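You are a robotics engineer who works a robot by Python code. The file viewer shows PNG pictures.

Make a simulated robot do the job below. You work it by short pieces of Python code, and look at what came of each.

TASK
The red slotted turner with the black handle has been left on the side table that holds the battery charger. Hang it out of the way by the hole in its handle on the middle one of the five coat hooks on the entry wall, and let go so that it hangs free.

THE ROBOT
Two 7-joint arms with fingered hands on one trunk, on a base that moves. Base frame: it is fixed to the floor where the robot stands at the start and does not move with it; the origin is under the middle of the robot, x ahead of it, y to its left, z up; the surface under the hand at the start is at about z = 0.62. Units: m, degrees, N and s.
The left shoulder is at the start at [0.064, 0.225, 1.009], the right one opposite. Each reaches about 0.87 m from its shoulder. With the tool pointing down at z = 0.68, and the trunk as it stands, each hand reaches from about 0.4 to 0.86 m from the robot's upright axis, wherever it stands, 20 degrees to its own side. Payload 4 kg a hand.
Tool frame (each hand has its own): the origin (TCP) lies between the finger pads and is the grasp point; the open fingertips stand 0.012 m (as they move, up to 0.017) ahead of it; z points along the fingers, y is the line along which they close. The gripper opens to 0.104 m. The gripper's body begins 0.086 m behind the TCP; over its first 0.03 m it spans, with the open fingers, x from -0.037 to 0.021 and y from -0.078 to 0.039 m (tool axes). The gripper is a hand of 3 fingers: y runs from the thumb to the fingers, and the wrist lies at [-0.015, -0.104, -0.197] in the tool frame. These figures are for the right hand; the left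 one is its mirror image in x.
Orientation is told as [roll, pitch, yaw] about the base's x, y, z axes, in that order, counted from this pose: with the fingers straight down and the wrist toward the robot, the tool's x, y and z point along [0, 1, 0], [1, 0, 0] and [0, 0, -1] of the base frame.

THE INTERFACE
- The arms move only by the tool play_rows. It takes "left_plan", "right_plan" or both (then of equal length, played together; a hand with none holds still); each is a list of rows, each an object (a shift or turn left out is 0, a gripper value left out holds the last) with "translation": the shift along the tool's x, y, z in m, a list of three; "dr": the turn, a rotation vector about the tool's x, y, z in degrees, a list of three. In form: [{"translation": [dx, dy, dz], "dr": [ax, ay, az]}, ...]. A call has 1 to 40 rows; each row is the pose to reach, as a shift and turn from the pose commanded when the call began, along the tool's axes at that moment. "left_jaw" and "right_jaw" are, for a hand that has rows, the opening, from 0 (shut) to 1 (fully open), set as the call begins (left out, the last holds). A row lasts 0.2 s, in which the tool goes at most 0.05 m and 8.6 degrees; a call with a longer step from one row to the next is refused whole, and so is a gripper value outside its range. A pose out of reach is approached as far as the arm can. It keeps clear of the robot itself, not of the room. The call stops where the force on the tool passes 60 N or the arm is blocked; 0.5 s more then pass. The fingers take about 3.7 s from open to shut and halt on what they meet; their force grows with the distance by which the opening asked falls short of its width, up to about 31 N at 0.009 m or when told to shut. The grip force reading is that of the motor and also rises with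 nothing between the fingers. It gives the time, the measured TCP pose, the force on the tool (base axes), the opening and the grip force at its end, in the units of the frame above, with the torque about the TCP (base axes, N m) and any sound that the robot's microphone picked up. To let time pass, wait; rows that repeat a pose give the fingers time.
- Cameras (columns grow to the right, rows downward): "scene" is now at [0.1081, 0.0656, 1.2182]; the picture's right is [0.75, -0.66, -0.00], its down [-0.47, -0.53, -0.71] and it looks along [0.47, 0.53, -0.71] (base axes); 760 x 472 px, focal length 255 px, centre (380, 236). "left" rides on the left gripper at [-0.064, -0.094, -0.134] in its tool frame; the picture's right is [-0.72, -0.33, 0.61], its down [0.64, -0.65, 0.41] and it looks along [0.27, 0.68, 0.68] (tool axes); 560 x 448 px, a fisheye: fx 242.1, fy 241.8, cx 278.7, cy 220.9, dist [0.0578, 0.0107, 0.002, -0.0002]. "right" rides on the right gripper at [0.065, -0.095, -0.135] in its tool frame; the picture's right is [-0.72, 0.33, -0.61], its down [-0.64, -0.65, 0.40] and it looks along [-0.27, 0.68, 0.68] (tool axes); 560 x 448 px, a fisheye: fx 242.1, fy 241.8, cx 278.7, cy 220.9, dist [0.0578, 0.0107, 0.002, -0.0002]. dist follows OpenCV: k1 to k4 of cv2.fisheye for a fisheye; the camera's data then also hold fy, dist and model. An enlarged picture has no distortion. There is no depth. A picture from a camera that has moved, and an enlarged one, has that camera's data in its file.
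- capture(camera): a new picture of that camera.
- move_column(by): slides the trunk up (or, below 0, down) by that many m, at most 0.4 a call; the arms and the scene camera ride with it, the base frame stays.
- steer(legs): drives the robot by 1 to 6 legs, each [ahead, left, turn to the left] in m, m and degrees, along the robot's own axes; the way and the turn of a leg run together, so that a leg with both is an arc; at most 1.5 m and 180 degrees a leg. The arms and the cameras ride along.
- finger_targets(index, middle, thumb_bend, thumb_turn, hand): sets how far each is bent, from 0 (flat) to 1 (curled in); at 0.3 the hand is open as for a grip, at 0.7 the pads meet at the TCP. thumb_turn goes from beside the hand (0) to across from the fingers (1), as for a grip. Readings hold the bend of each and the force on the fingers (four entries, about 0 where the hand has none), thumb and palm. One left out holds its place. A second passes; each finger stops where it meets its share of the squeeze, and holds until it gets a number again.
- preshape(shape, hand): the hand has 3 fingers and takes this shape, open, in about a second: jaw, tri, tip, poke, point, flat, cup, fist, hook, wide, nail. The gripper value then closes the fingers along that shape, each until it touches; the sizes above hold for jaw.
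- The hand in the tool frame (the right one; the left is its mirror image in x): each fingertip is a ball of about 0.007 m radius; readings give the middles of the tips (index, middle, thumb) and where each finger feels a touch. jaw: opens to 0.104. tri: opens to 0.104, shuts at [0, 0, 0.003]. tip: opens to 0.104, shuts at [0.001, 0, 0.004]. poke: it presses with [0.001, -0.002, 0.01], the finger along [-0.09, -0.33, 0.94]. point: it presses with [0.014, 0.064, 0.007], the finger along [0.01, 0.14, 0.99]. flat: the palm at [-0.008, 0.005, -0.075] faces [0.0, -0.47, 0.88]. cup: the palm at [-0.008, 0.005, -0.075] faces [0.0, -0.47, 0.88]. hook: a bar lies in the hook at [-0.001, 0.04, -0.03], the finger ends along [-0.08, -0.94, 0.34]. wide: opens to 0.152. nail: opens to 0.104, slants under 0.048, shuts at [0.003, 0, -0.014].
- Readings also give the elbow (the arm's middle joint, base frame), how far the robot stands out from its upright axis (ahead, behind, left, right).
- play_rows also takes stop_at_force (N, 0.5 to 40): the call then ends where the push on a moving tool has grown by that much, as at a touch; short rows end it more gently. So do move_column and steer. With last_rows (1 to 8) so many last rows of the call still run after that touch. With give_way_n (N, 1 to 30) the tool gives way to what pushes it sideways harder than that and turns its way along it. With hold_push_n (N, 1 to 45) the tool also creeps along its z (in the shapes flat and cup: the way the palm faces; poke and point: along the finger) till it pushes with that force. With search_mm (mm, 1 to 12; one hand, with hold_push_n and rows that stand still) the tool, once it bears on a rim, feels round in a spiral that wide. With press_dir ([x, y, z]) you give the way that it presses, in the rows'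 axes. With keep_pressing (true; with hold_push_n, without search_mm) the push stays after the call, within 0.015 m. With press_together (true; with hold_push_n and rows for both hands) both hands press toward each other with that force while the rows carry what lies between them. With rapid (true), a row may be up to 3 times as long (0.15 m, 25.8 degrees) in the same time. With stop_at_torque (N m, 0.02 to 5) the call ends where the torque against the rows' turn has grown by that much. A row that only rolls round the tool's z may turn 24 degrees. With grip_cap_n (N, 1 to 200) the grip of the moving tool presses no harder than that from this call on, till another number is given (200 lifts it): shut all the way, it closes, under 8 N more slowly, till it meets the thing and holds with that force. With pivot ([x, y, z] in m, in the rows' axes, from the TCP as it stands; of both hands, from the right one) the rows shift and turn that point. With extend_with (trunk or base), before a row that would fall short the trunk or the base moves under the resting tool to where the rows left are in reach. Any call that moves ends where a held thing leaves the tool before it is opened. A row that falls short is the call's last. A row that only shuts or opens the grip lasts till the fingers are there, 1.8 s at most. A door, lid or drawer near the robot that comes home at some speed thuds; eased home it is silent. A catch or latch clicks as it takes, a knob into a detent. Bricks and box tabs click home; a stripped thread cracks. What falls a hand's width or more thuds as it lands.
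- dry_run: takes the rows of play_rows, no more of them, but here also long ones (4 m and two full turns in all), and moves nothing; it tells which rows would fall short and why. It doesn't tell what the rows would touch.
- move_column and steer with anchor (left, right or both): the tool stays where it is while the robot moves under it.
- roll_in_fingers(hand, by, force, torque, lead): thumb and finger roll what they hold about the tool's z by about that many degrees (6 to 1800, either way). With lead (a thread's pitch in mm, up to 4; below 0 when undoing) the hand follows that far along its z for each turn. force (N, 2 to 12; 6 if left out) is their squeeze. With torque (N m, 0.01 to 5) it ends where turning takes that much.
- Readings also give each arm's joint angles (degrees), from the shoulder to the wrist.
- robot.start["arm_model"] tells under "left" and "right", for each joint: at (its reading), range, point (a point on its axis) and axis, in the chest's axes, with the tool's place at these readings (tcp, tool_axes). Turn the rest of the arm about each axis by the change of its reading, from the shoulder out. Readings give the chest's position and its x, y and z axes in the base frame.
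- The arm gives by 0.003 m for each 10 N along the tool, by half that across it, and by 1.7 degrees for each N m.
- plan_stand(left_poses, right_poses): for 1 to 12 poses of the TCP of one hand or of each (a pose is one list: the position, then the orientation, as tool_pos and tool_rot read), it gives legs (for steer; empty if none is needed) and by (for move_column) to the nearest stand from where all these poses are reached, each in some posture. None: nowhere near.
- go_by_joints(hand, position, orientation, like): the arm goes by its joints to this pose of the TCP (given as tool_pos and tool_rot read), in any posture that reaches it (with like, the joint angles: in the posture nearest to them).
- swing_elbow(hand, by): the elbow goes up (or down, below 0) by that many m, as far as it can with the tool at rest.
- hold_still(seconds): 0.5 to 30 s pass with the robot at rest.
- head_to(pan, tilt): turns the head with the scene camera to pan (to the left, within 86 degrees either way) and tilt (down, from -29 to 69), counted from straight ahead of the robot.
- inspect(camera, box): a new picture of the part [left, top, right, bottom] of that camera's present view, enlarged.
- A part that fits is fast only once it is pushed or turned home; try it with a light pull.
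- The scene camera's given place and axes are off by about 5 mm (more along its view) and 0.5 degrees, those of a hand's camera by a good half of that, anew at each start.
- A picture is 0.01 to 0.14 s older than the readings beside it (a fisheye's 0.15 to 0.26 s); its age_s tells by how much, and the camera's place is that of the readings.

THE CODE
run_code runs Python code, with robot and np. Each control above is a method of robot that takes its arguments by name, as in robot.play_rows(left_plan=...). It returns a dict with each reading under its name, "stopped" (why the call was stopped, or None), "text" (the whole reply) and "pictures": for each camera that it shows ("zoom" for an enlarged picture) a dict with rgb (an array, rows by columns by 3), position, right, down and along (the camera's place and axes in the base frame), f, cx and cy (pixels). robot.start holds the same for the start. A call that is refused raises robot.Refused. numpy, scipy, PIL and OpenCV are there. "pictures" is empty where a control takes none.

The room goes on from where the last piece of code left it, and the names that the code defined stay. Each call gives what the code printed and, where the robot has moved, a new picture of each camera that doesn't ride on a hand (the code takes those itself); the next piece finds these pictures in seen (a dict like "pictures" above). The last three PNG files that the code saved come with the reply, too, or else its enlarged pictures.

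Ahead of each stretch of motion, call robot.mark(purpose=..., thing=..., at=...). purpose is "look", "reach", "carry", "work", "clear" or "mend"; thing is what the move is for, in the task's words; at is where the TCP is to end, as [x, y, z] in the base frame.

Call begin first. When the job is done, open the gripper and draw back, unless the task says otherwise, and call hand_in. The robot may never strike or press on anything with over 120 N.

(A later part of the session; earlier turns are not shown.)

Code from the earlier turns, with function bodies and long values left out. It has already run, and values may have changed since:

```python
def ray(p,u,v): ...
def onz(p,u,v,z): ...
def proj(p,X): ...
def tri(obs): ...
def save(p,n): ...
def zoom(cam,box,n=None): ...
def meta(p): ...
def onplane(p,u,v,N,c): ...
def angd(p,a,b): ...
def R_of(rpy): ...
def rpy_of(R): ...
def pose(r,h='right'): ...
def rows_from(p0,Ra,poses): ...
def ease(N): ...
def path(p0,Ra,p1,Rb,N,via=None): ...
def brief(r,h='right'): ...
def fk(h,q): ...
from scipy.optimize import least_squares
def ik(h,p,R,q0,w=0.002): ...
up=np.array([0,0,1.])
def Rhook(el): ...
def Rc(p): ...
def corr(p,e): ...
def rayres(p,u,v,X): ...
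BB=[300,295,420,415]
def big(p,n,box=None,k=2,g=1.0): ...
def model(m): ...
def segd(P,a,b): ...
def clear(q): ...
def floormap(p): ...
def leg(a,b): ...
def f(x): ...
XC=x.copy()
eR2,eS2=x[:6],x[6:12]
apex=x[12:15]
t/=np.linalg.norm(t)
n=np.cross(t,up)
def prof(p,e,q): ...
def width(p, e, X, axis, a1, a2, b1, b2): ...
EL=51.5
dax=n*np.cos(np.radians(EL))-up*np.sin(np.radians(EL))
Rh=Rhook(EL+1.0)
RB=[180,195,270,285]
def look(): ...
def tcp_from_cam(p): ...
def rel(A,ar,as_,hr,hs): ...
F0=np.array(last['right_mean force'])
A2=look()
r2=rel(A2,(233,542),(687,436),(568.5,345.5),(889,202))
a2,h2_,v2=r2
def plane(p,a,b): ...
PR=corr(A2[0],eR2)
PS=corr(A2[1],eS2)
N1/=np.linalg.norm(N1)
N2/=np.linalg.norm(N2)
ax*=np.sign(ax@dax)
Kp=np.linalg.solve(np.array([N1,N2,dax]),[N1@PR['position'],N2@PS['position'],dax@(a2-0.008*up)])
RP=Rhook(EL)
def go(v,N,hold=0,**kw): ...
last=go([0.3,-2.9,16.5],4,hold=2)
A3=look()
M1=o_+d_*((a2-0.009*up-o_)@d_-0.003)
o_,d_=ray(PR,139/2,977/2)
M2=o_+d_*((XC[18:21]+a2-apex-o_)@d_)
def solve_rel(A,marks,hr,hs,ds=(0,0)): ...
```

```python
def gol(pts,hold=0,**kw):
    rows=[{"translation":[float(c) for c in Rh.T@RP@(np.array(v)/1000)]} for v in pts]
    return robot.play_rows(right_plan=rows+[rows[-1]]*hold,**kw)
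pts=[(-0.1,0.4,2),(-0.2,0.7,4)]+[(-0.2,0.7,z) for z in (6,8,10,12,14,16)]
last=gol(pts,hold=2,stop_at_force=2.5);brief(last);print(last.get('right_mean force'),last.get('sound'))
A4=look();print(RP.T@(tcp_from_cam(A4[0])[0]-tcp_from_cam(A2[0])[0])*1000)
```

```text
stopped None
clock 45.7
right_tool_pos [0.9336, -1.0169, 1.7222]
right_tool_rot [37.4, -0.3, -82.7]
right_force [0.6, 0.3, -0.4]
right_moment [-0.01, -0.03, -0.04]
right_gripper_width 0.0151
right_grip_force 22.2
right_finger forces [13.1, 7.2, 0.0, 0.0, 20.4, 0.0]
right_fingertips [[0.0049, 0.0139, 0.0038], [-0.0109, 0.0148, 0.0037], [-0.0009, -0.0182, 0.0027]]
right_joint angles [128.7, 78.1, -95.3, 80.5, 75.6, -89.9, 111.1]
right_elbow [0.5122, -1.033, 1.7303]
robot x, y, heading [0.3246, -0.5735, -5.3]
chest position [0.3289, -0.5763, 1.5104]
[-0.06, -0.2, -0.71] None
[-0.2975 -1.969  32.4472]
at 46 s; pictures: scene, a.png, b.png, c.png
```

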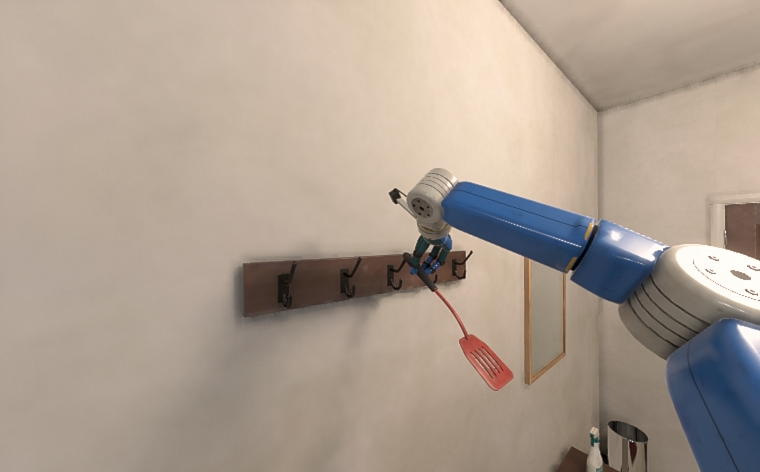

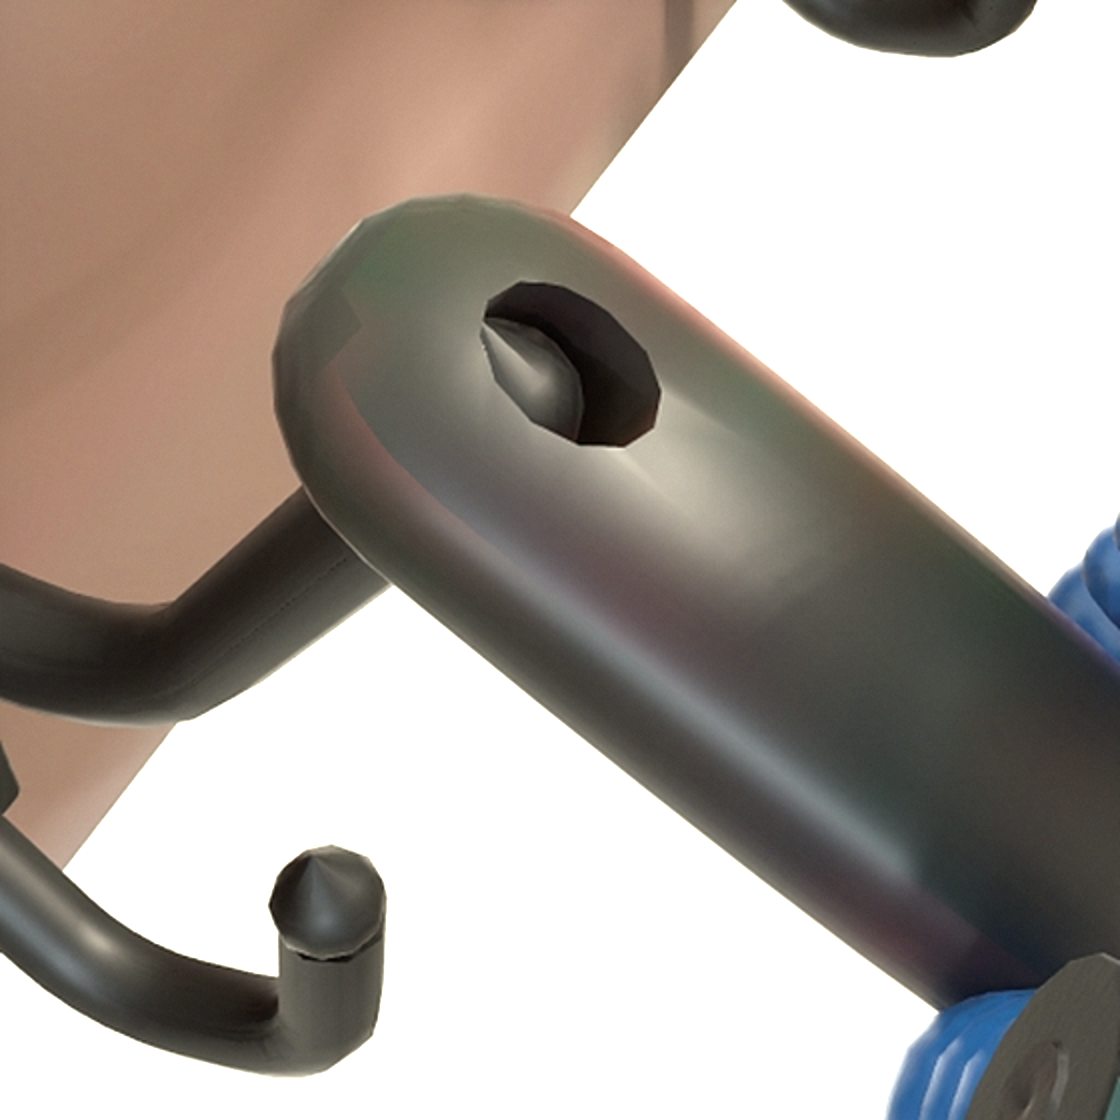

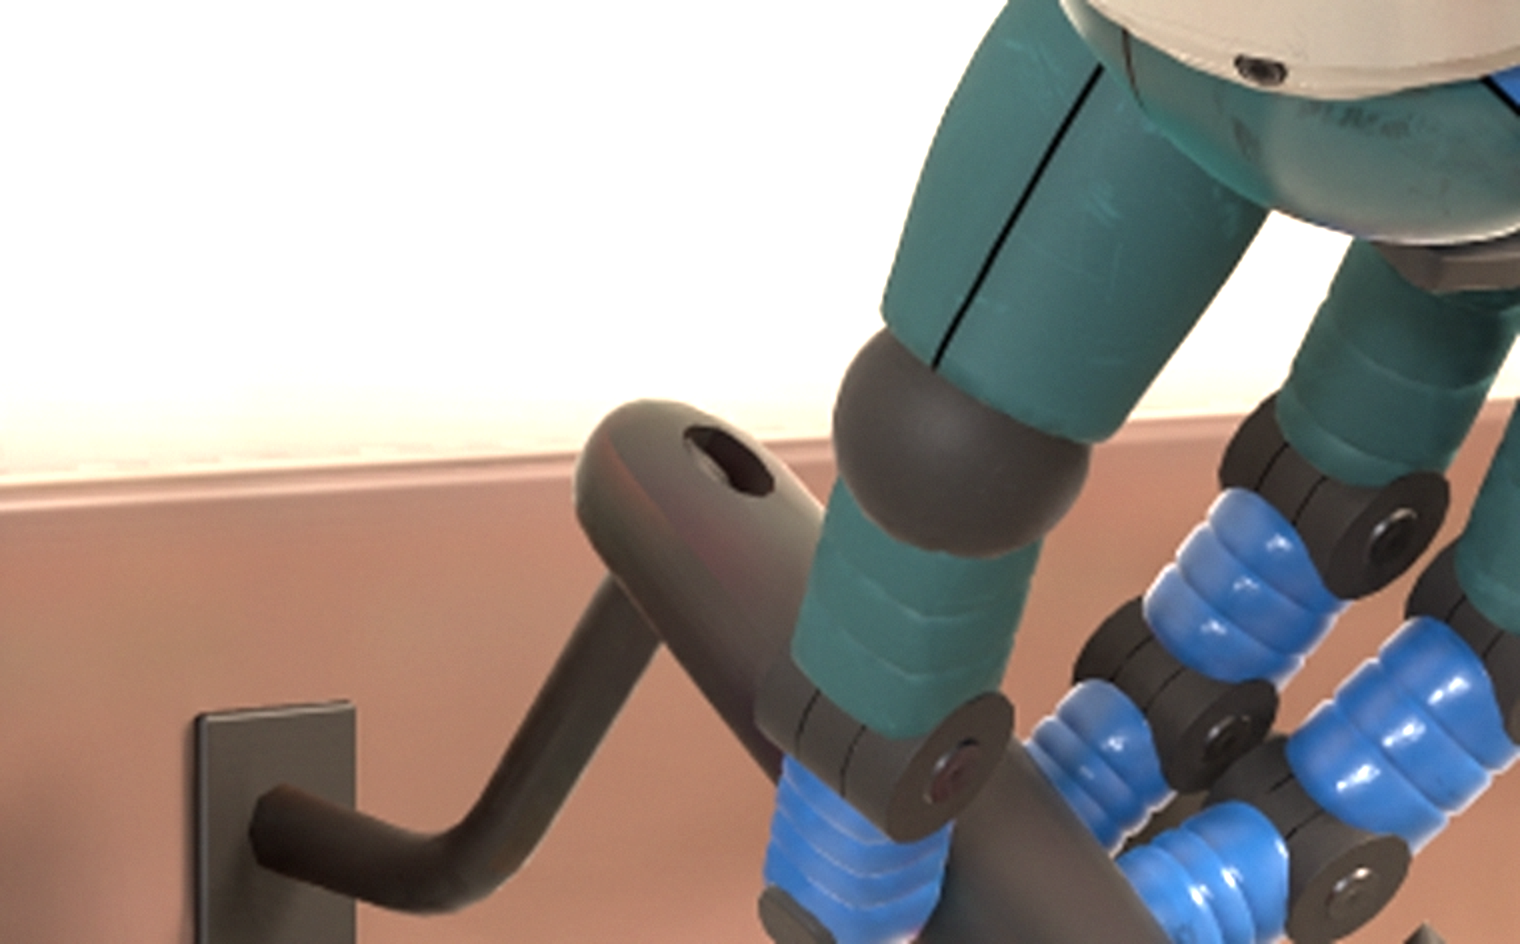

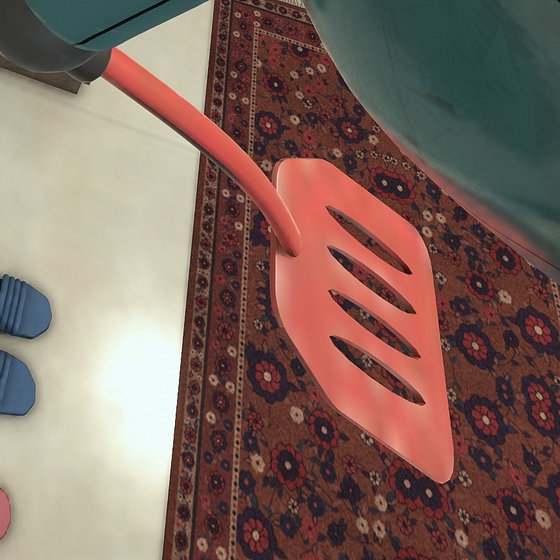

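```python
PIV=[0.0475,-0.003,0.0]
rows=[]
for s_ in np.arange(1,11)/10:
    v=np.array([0.3*s_,-0.6*min(1,3*s_),35*s_])/1000
    rows.append({"translation":[float(c) for c in Rh.T@RP@v],"dr":[0,float(9*max(0,(s_-0.3)/0.7)),0]})
last=robot.play_rows(right_plan=rows+[rows[-1]]*2,pivot=PIV,stop_at_force=3);brief(last);print(last.get('right_mean force'),last.get('sound'))
def look():
    zr=zoom("right",[170,165,290,285]);zs=zoom("scene",[372,244,452,294]);zb=zoom("right",BB)
    big(zr,'a.png',g=1.6,k=1);big(zs,'b.png',g=1.6,k=1);save(zb,'c.png');return zr,zs,zb
A5=look()
```

```text
stopped stopped in row 10 (right hand): the force on the tool changed by as much as was asked; the commanded pose now lies on the row's line, as far along as the tool got
clock 48.3
right_tool_pos [0.9534, -1.0121, 1.6958]
right_tool_rot [44.8, 0.2, -82.7]
right_force [0.1, -0.8, -1.9]
right_moment [0.03, 0.0, 0.02]
right_gripper_width 0.0153
right_grip_force 21.6
right_finger forces [13.6, 7.4, 0.1, 0.1, 20.7, 0.0]
right_fingertips [[0.0049, 0.0139, 0.0038], [-0.0109, 0.0148, 0.0037], [-0.0009, -0.0182, 0.0027]]
right_joint angles [124.3, 81.0, -94.7, 87.4, 71.2, -82.5, 121.0]
right_elbow [0.5106, -1.046, 1.7118]
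robot x, y, heading [0.3245, -0.5735, -5.3]
chest position [0.3283, -0.5767, 1.5104]
None None
at 48 s; pictures: scene, a.png, b.png, c.png
```

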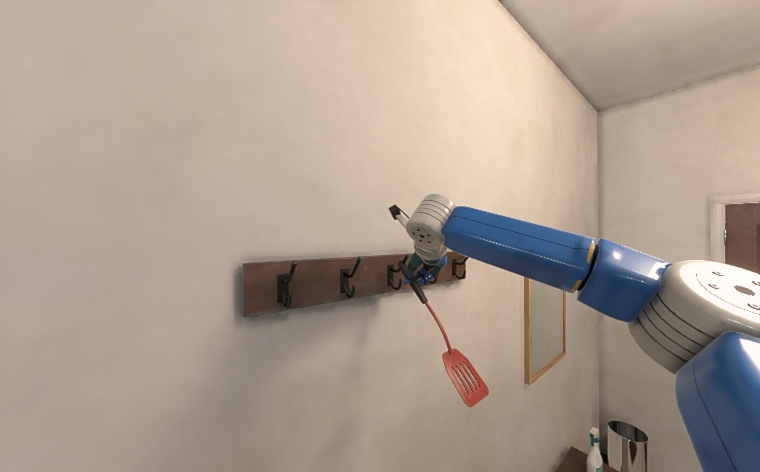

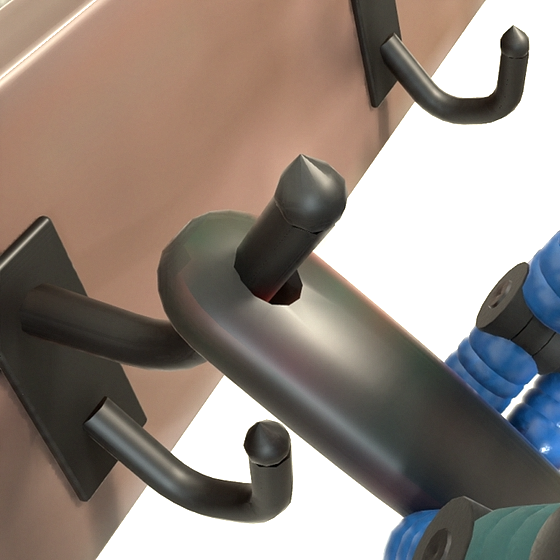

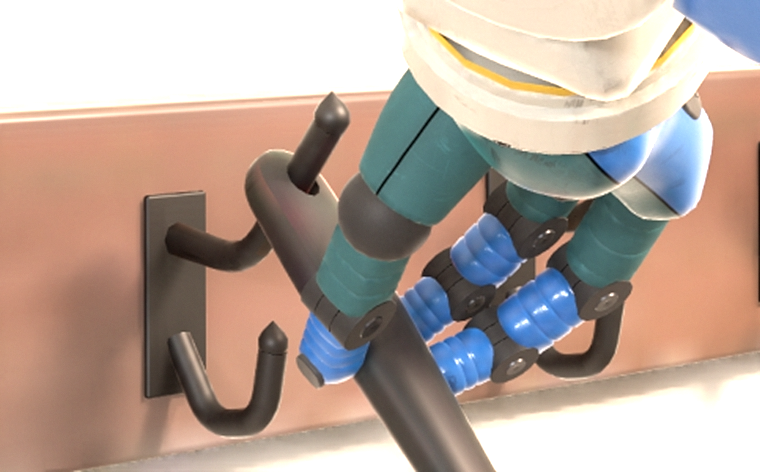

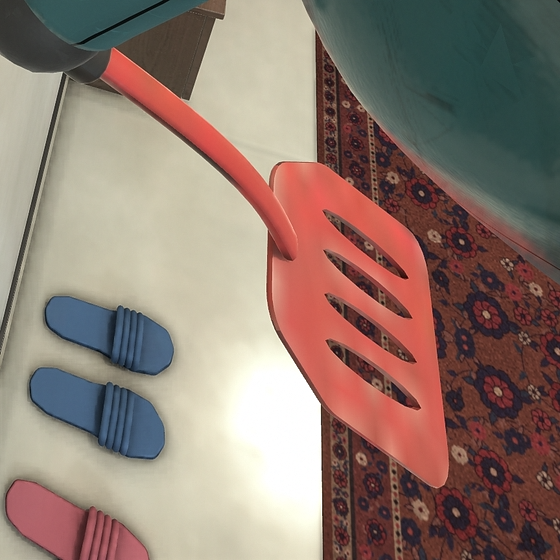

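```python
zr=zoom("right",RB);zs=zoom("scene",[380,246,440,284]);big(zr,'a.png',g=1.6);big(zs,'b.png',g=1.6)
def hole_now(z,q):
    P=corr(z,eR2);dep=np.linalg.norm(h2_-PR['position']);return P['position']+ray(P,*q)[1]*dep
h=hole_now(A5[0],(268,276));print(RP.T@(h-Kp)*1000,tri([(corr(A5[0],eR2),268,276),(corr(A5[1],eS2),304,181)]))
print(RP.T@(tri([(corr(A5[0],eR2),268,276),(corr(A5[1],eS2),304,181)])[0]-tri([(corr(A5[0],eR2),302,154),(corr(A5[1],eS2),332,91)])[0]+0.008*up)*1000)
print(last['text'])
```

```text
[-1.46   -0.322  18.1142] (array([ 0.9836, -1.0072,  1.7328]), [0.0001, 0.0001])
[-1.5749  0.1746 20.0543]
clock: 48.3
left_tool_pos: [0.7546, -0.1184, 1.3804]
left_tool_rot: [0.0, 0.0, -5.1]
left_force: [0.1, -0.4, 0.4]
left_moment: [0.02, 0.0, -0.01]
left_gripper_width: 0.1038
left_grip_force: 0.0
left_shape: jaw
left_bend: [0.3, 0.3, 0.3, 0.97]
left_finger forces: [0.1, 0.0, 0.0, 0.0, 0.0, 0.0]
left_fingertips: [[-0.0061, 0.0577, 0.0042], [0.0111, 0.0589, 0.0042], [-0.0002, -0.059, 0.0024]]
left_joint angles: [-17.7, 63.1, 48.0, 121.8, 75.9, -90.2, 7.0]
left_elbow: [0.3921, -0.0623, 1.3945]
right_tool_pos: [0.9534, -1.0121, 1.6958]
right_tool_rot: [44.8, 0.2, -82.7]
right_force: [0.1, -0.8, -1.9]
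right_moment: [0.03, 0.0, 0.02]
right_gripper_width: 0.0153
right_grip_force: 21.6
right_shape: jaw
right_bend: [0.65, 0.64, 0.62, 1.0]
right_finger forces: [13.6, 7.4, 0.1, 0.1, 20.7, 0.0]
right_fingertips: [[0.0049, 0.0139, 0.0038], [-0.0109, 0.0148, 0.0037], [-0.0009, -0.0182, 0.0027]]
right_touch: [[0.0044, 0.0104, 0.0036], [-0.0104, 0.0103, 0.0038], [0.0, -0.0141, 0.0033]]
right_joint angles: [124.3, 81.0, -94.7, 87.4, 71.2, -82.5, 121.0]
right_elbow: [0.5106, -1.046, 1.7118]
right joints allow a turn about the tool's z of: [80.0, -80.0]
trunk travel left (down, up): [-0.927, 0.013]
robot x, y, heading: [0.3245, -0.5735, -5.3]
stands out: [0.686, 0.347, 0.59, 0.525]
chest position: [0.3283, -0.5767, 1.5104]
chest axes: [[0.9959, -0.0901, -0.0014], [0.0901, 0.9959, -0.0003], [0.0014, 0.0002, 1.0]]
head pan, tilt: [-24.9, 0.1]
stopped in row 10 (right hand): the force on the tool changed by as much as was asked; the commanded pose now lies on the row's line, as far along as the tool got
at 48 s; pictures: a.png, b.png
```

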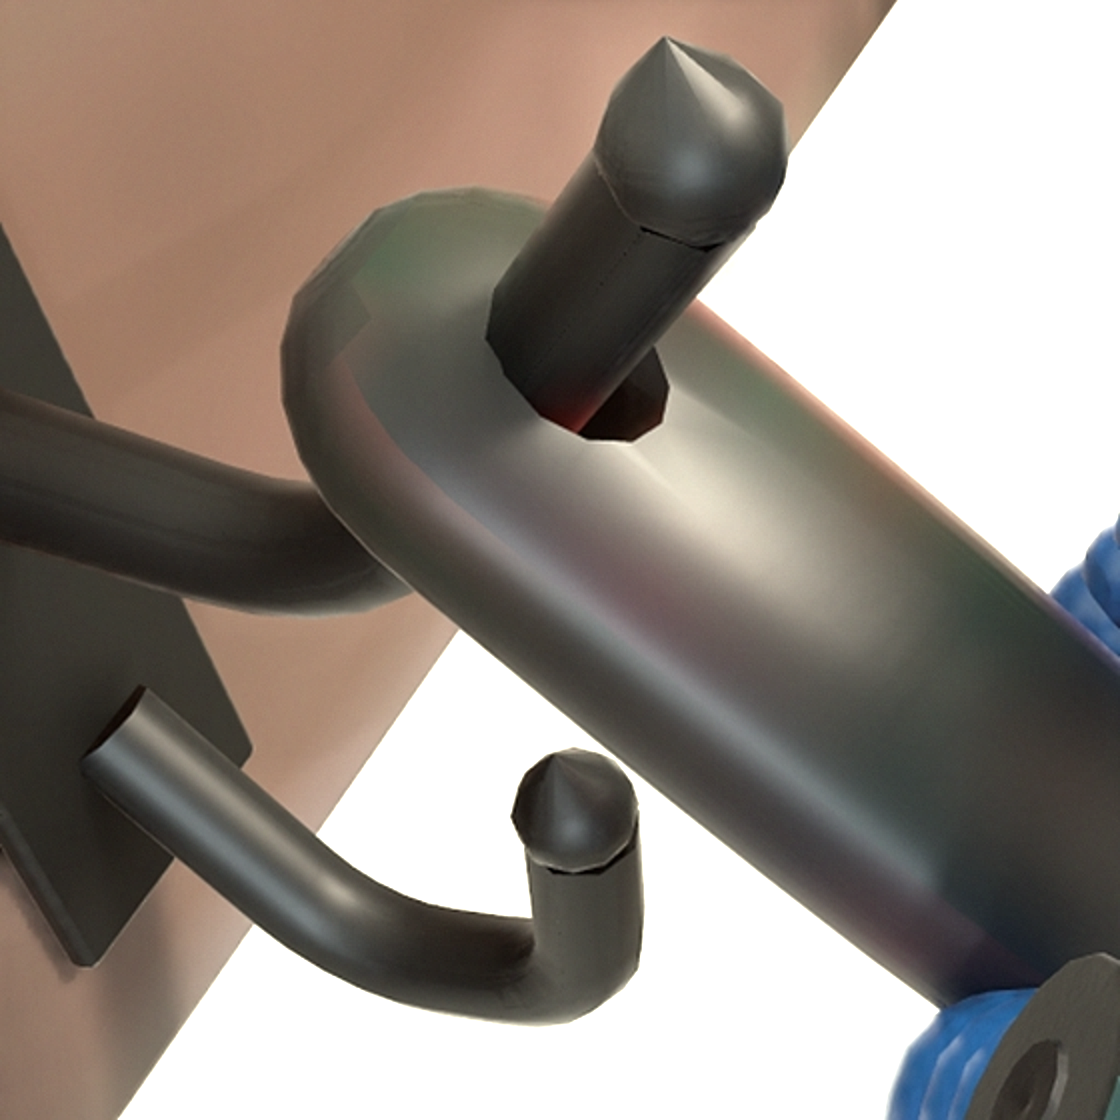

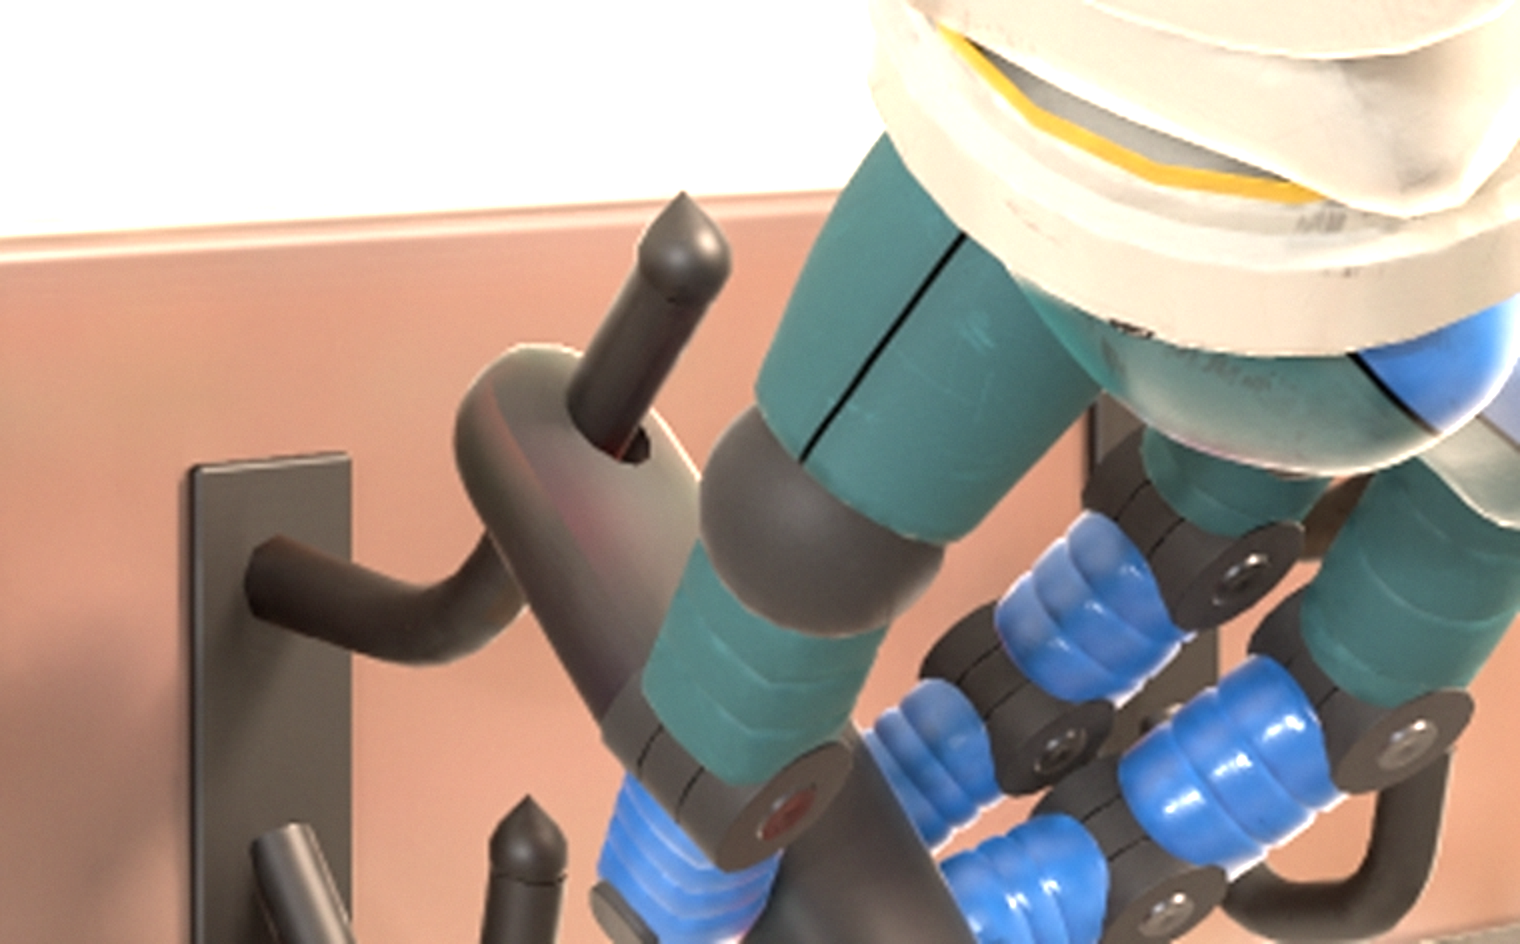

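```python
p0,Ra=pose(last)
rows=[]
for s_ in np.arange(1,6)/5:
    v=np.array([0.8*min(1,2.5*s_),0,8.5*s_])/1000
    rows.append({"translation":[float(c) for c in Ra.T@RP@v],"dr":[0,float(4*s_**2),0]})
last=robot.play_rows(right_plan=rows+[rows[-1]]*3,pivot=[0.0475,-0.003,-0.007],stop_at_force=3.5);brief(last);print(last.get('right_mean force'),last.get('sound'))
def look():
    zr=zoom("right",RB);zs=zoom("scene",[380,246,440,284]);zb=zoom("right",BB)
    big(zr,'a.png',g=1.6);big(zs,'b.png',g=1.6);save(zb,'c.png');return zr,zs,zb
A6=look()
```

```text
stopped stopped in row 4 (right hand): the force on the tool changed by as much as was asked; the commanded pose now lies on the row's line, as far along as the tool got
clock 49.5
right_tool_pos [0.9543, -1.0128, 1.6933]
right_tool_rot [46.1, 0.0, -82.8]
right_force [-2.0, 0.6, -0.7]
right_moment [0.02, 0.0, 0.01]
right_gripper_width 0.0155
right_grip_force 22.4
right_finger forces [14.2, 7.8, 0.0, 0.2, 21.9, 0.0]
right_fingertips [[0.0058, 0.0138, 0.0042], [-0.0109, 0.0148, 0.0037], [-0.0009, -0.0182, 0.0027]]
right_joint angles [123.8, 81.4, -94.5, 88.3, 70.2, -81.7, 122.5]
right_elbow [0.5112, -1.0451, 1.7112]
robot x, y, heading [0.3245, -0.5735, -5.3]
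chest position [0.327, -0.5767, 1.5113]
None None
at 49 s; pictures: scene, a.png, b.png, c.png
```

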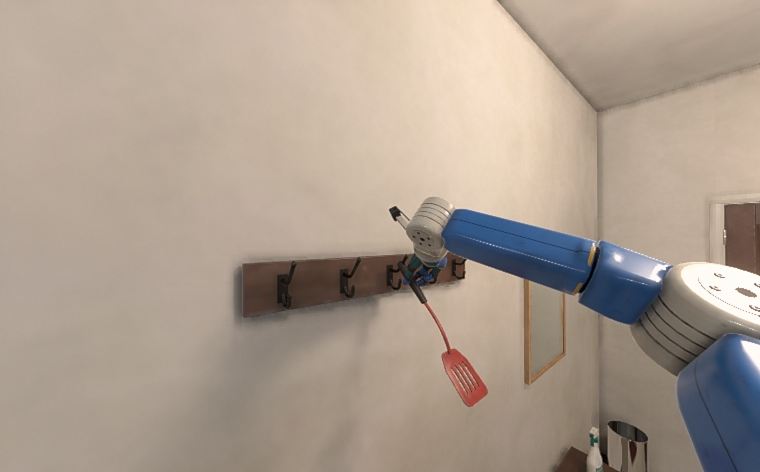

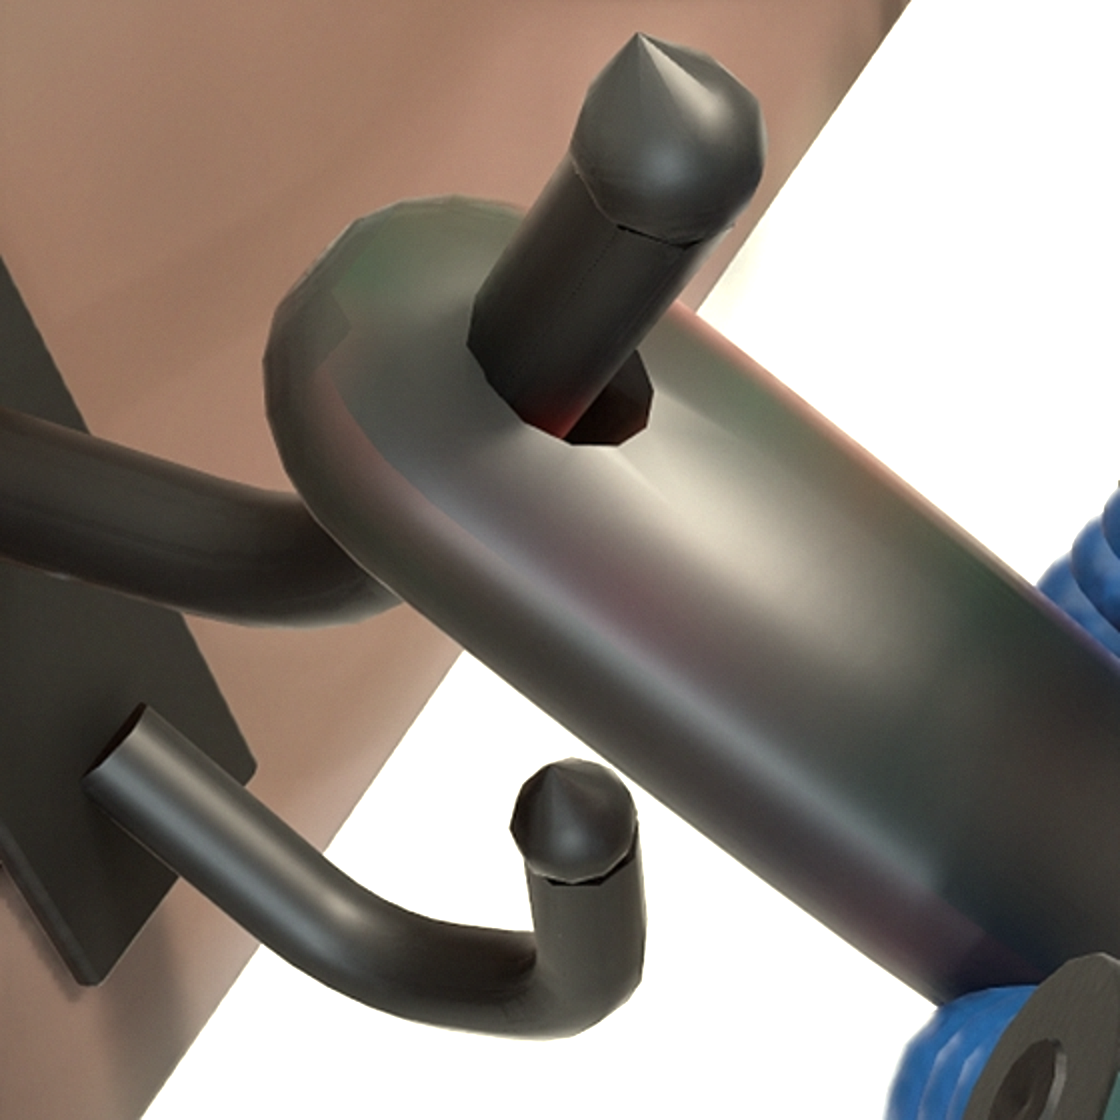

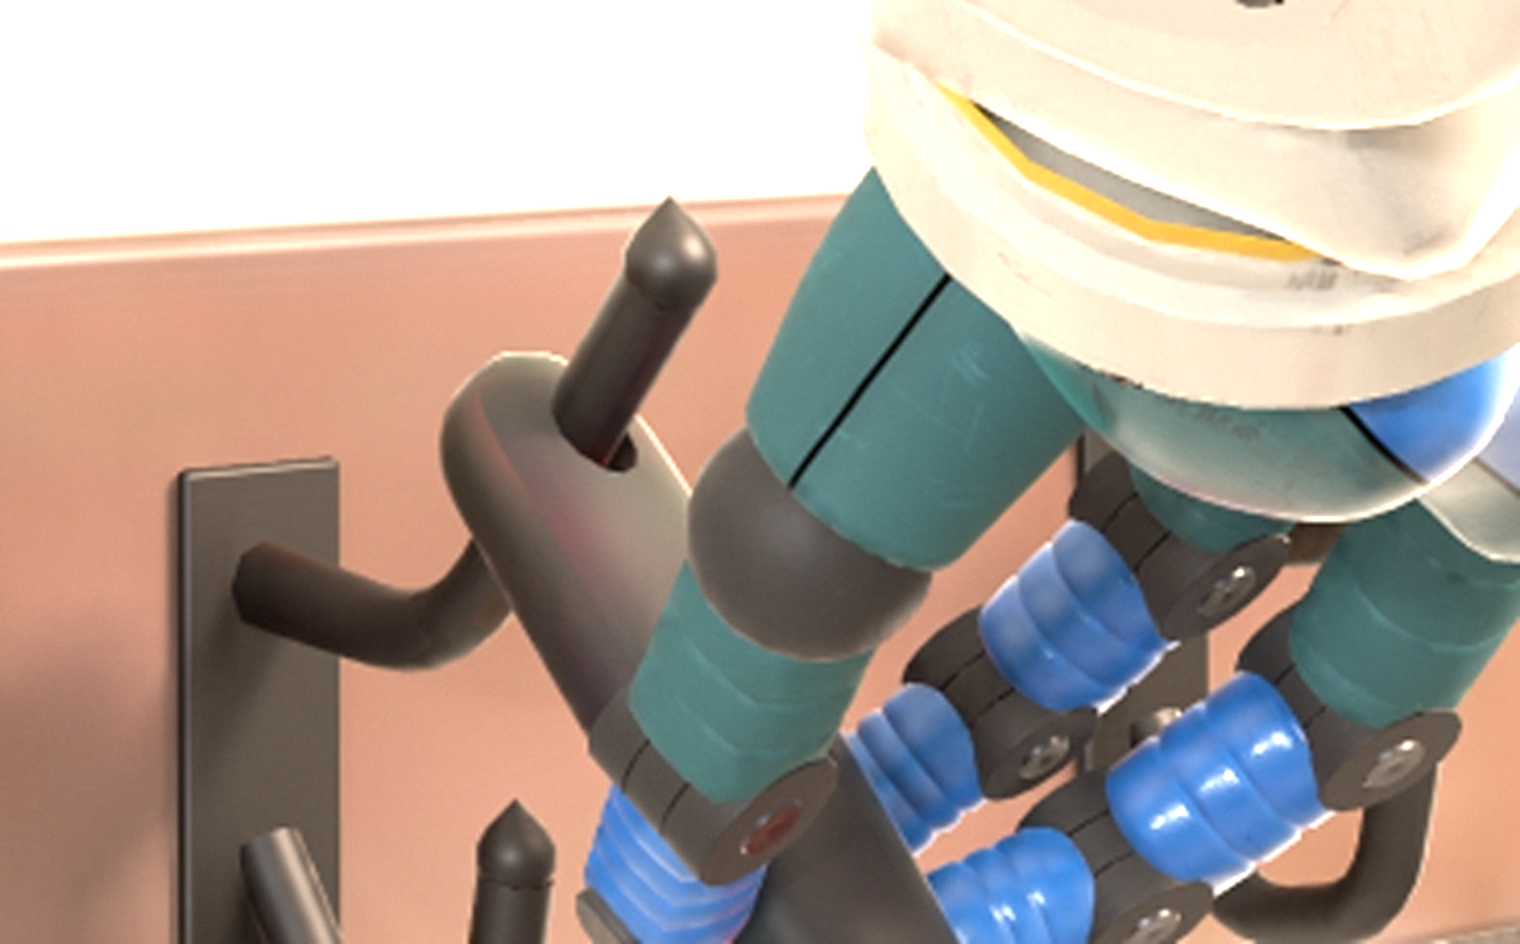

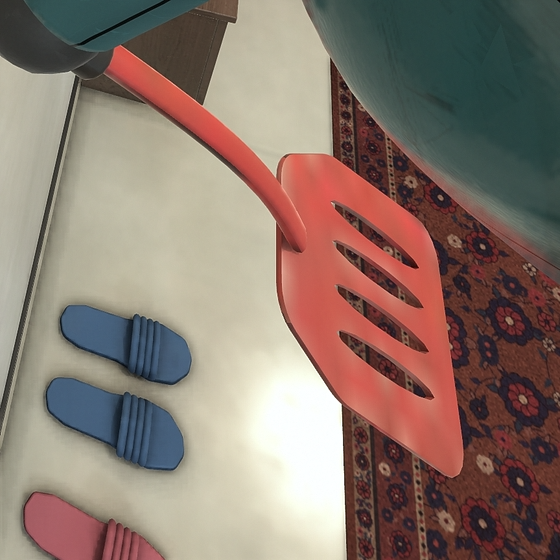

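```python
last=robot.hold_still(seconds=0.8);brief(last);print(last['text'].split('right_tool_pos')[1][:260])
print('force in prong frame',RP.T@(np.array(last['right_mean force'])-F0))
A7=look()
```

```text
stopped None
clock 50.3
right_tool_pos [0.9544, -1.0129, 1.6932]
right_tool_rot [46.6, -0.2, -82.5]
right_force [-2.5, -1.1, -0.1]
right_moment [0.02, -0.02, -0.02]
right_gripper_width 0.0155
right_grip_force 22.4
right_finger forces [14.6, 7.9, 0.0, 0.0, 21.9, 0.1]
right_fingertips [[0.0058, 0.0138, 0.0042], [-0.0109, 0.0148, 0.0037], [0.0002, -0.0181, 0.0023]]
right_joint angles [123.7, 81.8, -94.4, 88.9, 69.9, -81.1, 122.5]
right_elbow [0.5107, -1.0506, 1.7091]
robot x, y, heading [0.3246, -0.5735, -5.3]
chest position [0.3271, -0.5768, 1.5113]
: [0.9544, -1.0129, 1.6932]
right_tool_rot: [46.6, -0.2, -82.5]
right_force: [-2.5, -1.1, -0.1]
right_mean force: [-2.85, -0.59, -0.07]
right_moment: [0.02, -0.02, -0.02]
right_gripper_width: 0.0155
right_grip_force: 22.4
right_shape: jaw
right_bend: [0.65, 0.
force in prong frame [-1.734   0.0224 -2.4271]
at 50 s; pictures: scene, a.png, b.png, c.png
```

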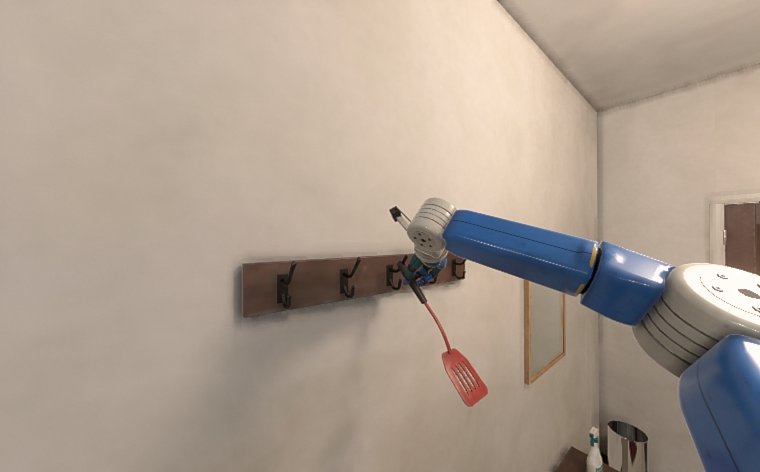

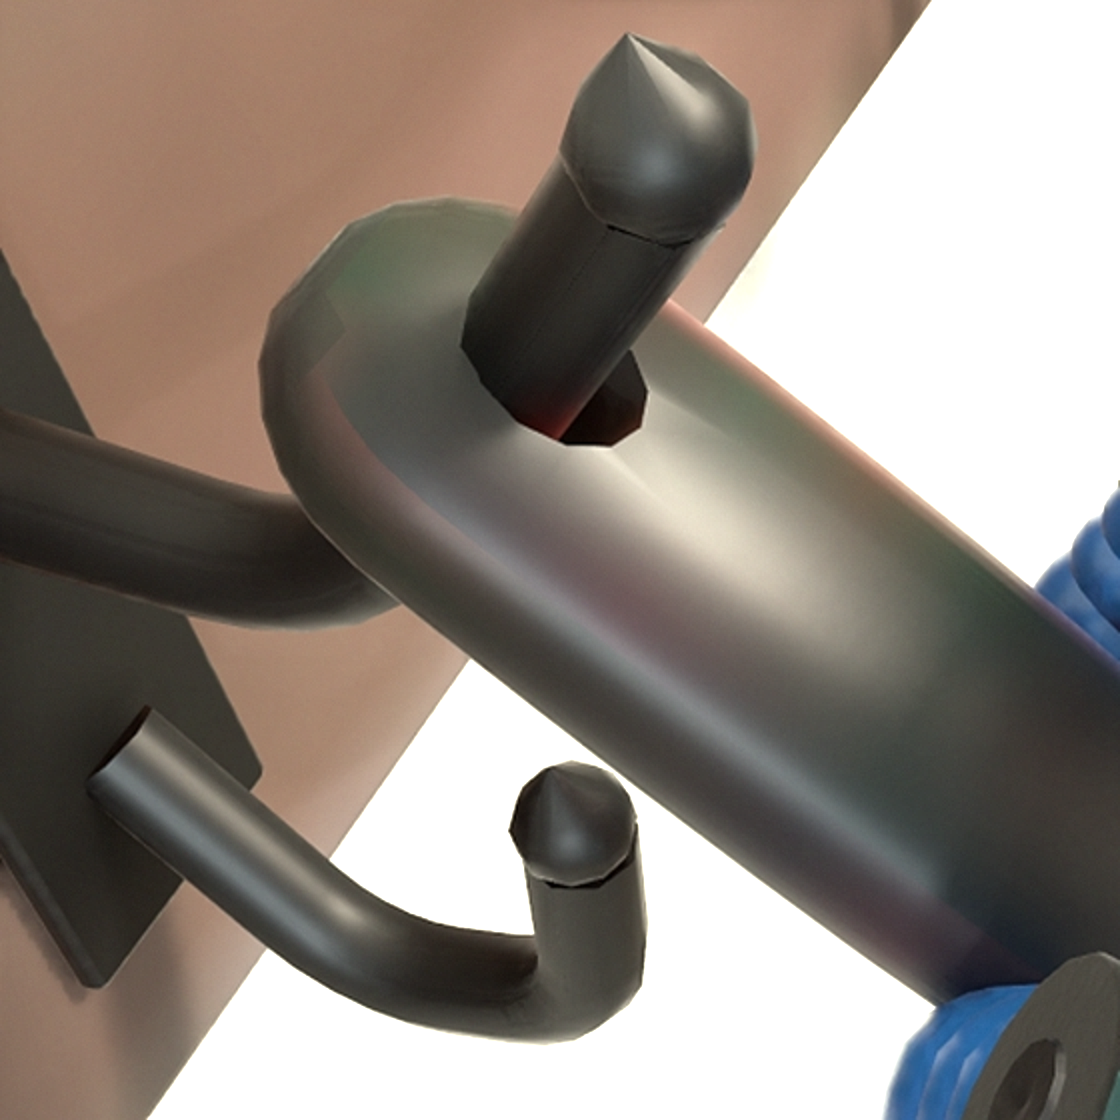

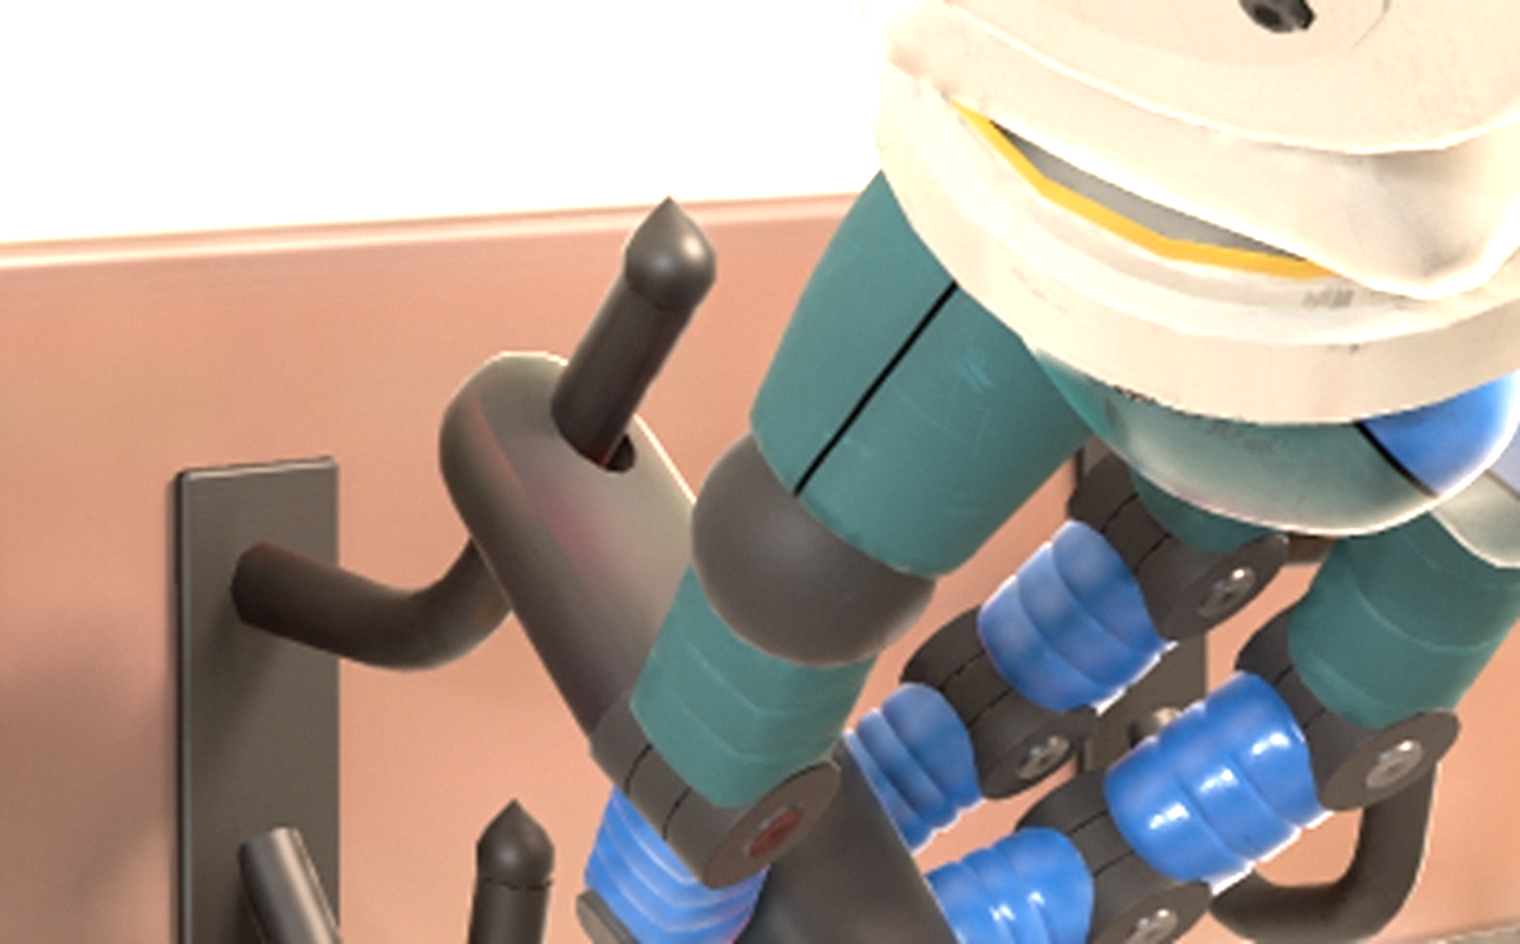

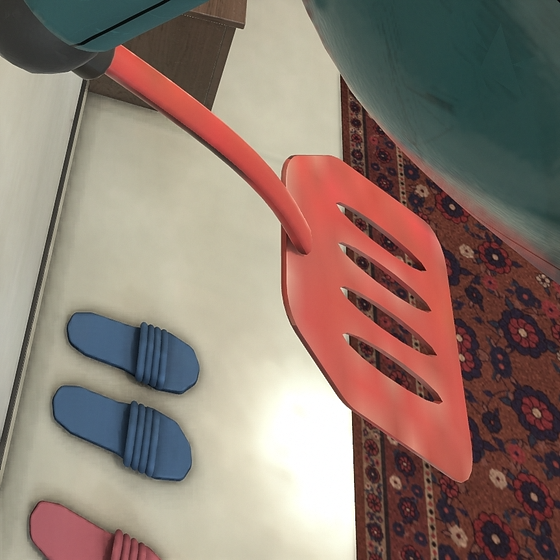

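```python
p0,Ra=pose(last)
robot.mark(purpose="carry",thing="red slotted turner into the crook of the middle coat hook",at=[float(v) for v in p0+0.012*dax])
steps=[(-0.5,-0.5,-2.5),(-1.0,-0.5,-5.5),(-1.0,1.5,-6),(-1.0,4,-6),(-0.9,6.5,-5.5),(-0.8,8.5,-4.5),(-0.7,10,-3.5)]
rows=[{"translation":[float(c) for c in Ra.T@RP@(np.array([x_,0,z_])/1000)],"dr":[0,a__,0]} for x_,z_,a__ in steps]
last=robot.play_rows(right_plan=rows+[rows[-1]]*3,pivot=PIV,stop_at_force=4);brief(last);print(last.get('right_mean force'),last.get('sound'))
if last.get('right_mean force'): print(RP.T@(np.array(last['right_mean force'])-F0))
A8=look()
```

```text
stopped None
clock 52.4
right_tool_pos [0.9584, -1.0133, 1.6879]
right_tool_rot [42.8, -0.3, -82.2]
right_force [-1.9, 0.4, -1.1]
right_moment [0.0, -0.06, 0.01]
right_gripper_width 0.0155
right_grip_force 22.4
right_finger forces [14.7, 6.7, 0.0, 0.0, 21.7, 0.0]
right_fingertips [[0.0058, 0.0138, 0.0042], [-0.0109, 0.0148, 0.0037], [0.0002, -0.0181, 0.0023]]
right_joint angles [123.2, 79.7, -94.2, 85.8, 71.3, -83.1, 119.3]
right_elbow [0.52, -1.0453, 1.7108]
robot x, y, heading [0.3245, -0.5735, -5.3]
chest position [0.3275, -0.577, 1.5111]
[-2.56, 0.17, -1.89] None
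[-2.5637 -0.6928 -0.7614]
at 52 s; pictures: scene, a.png, b.png, c.png
```

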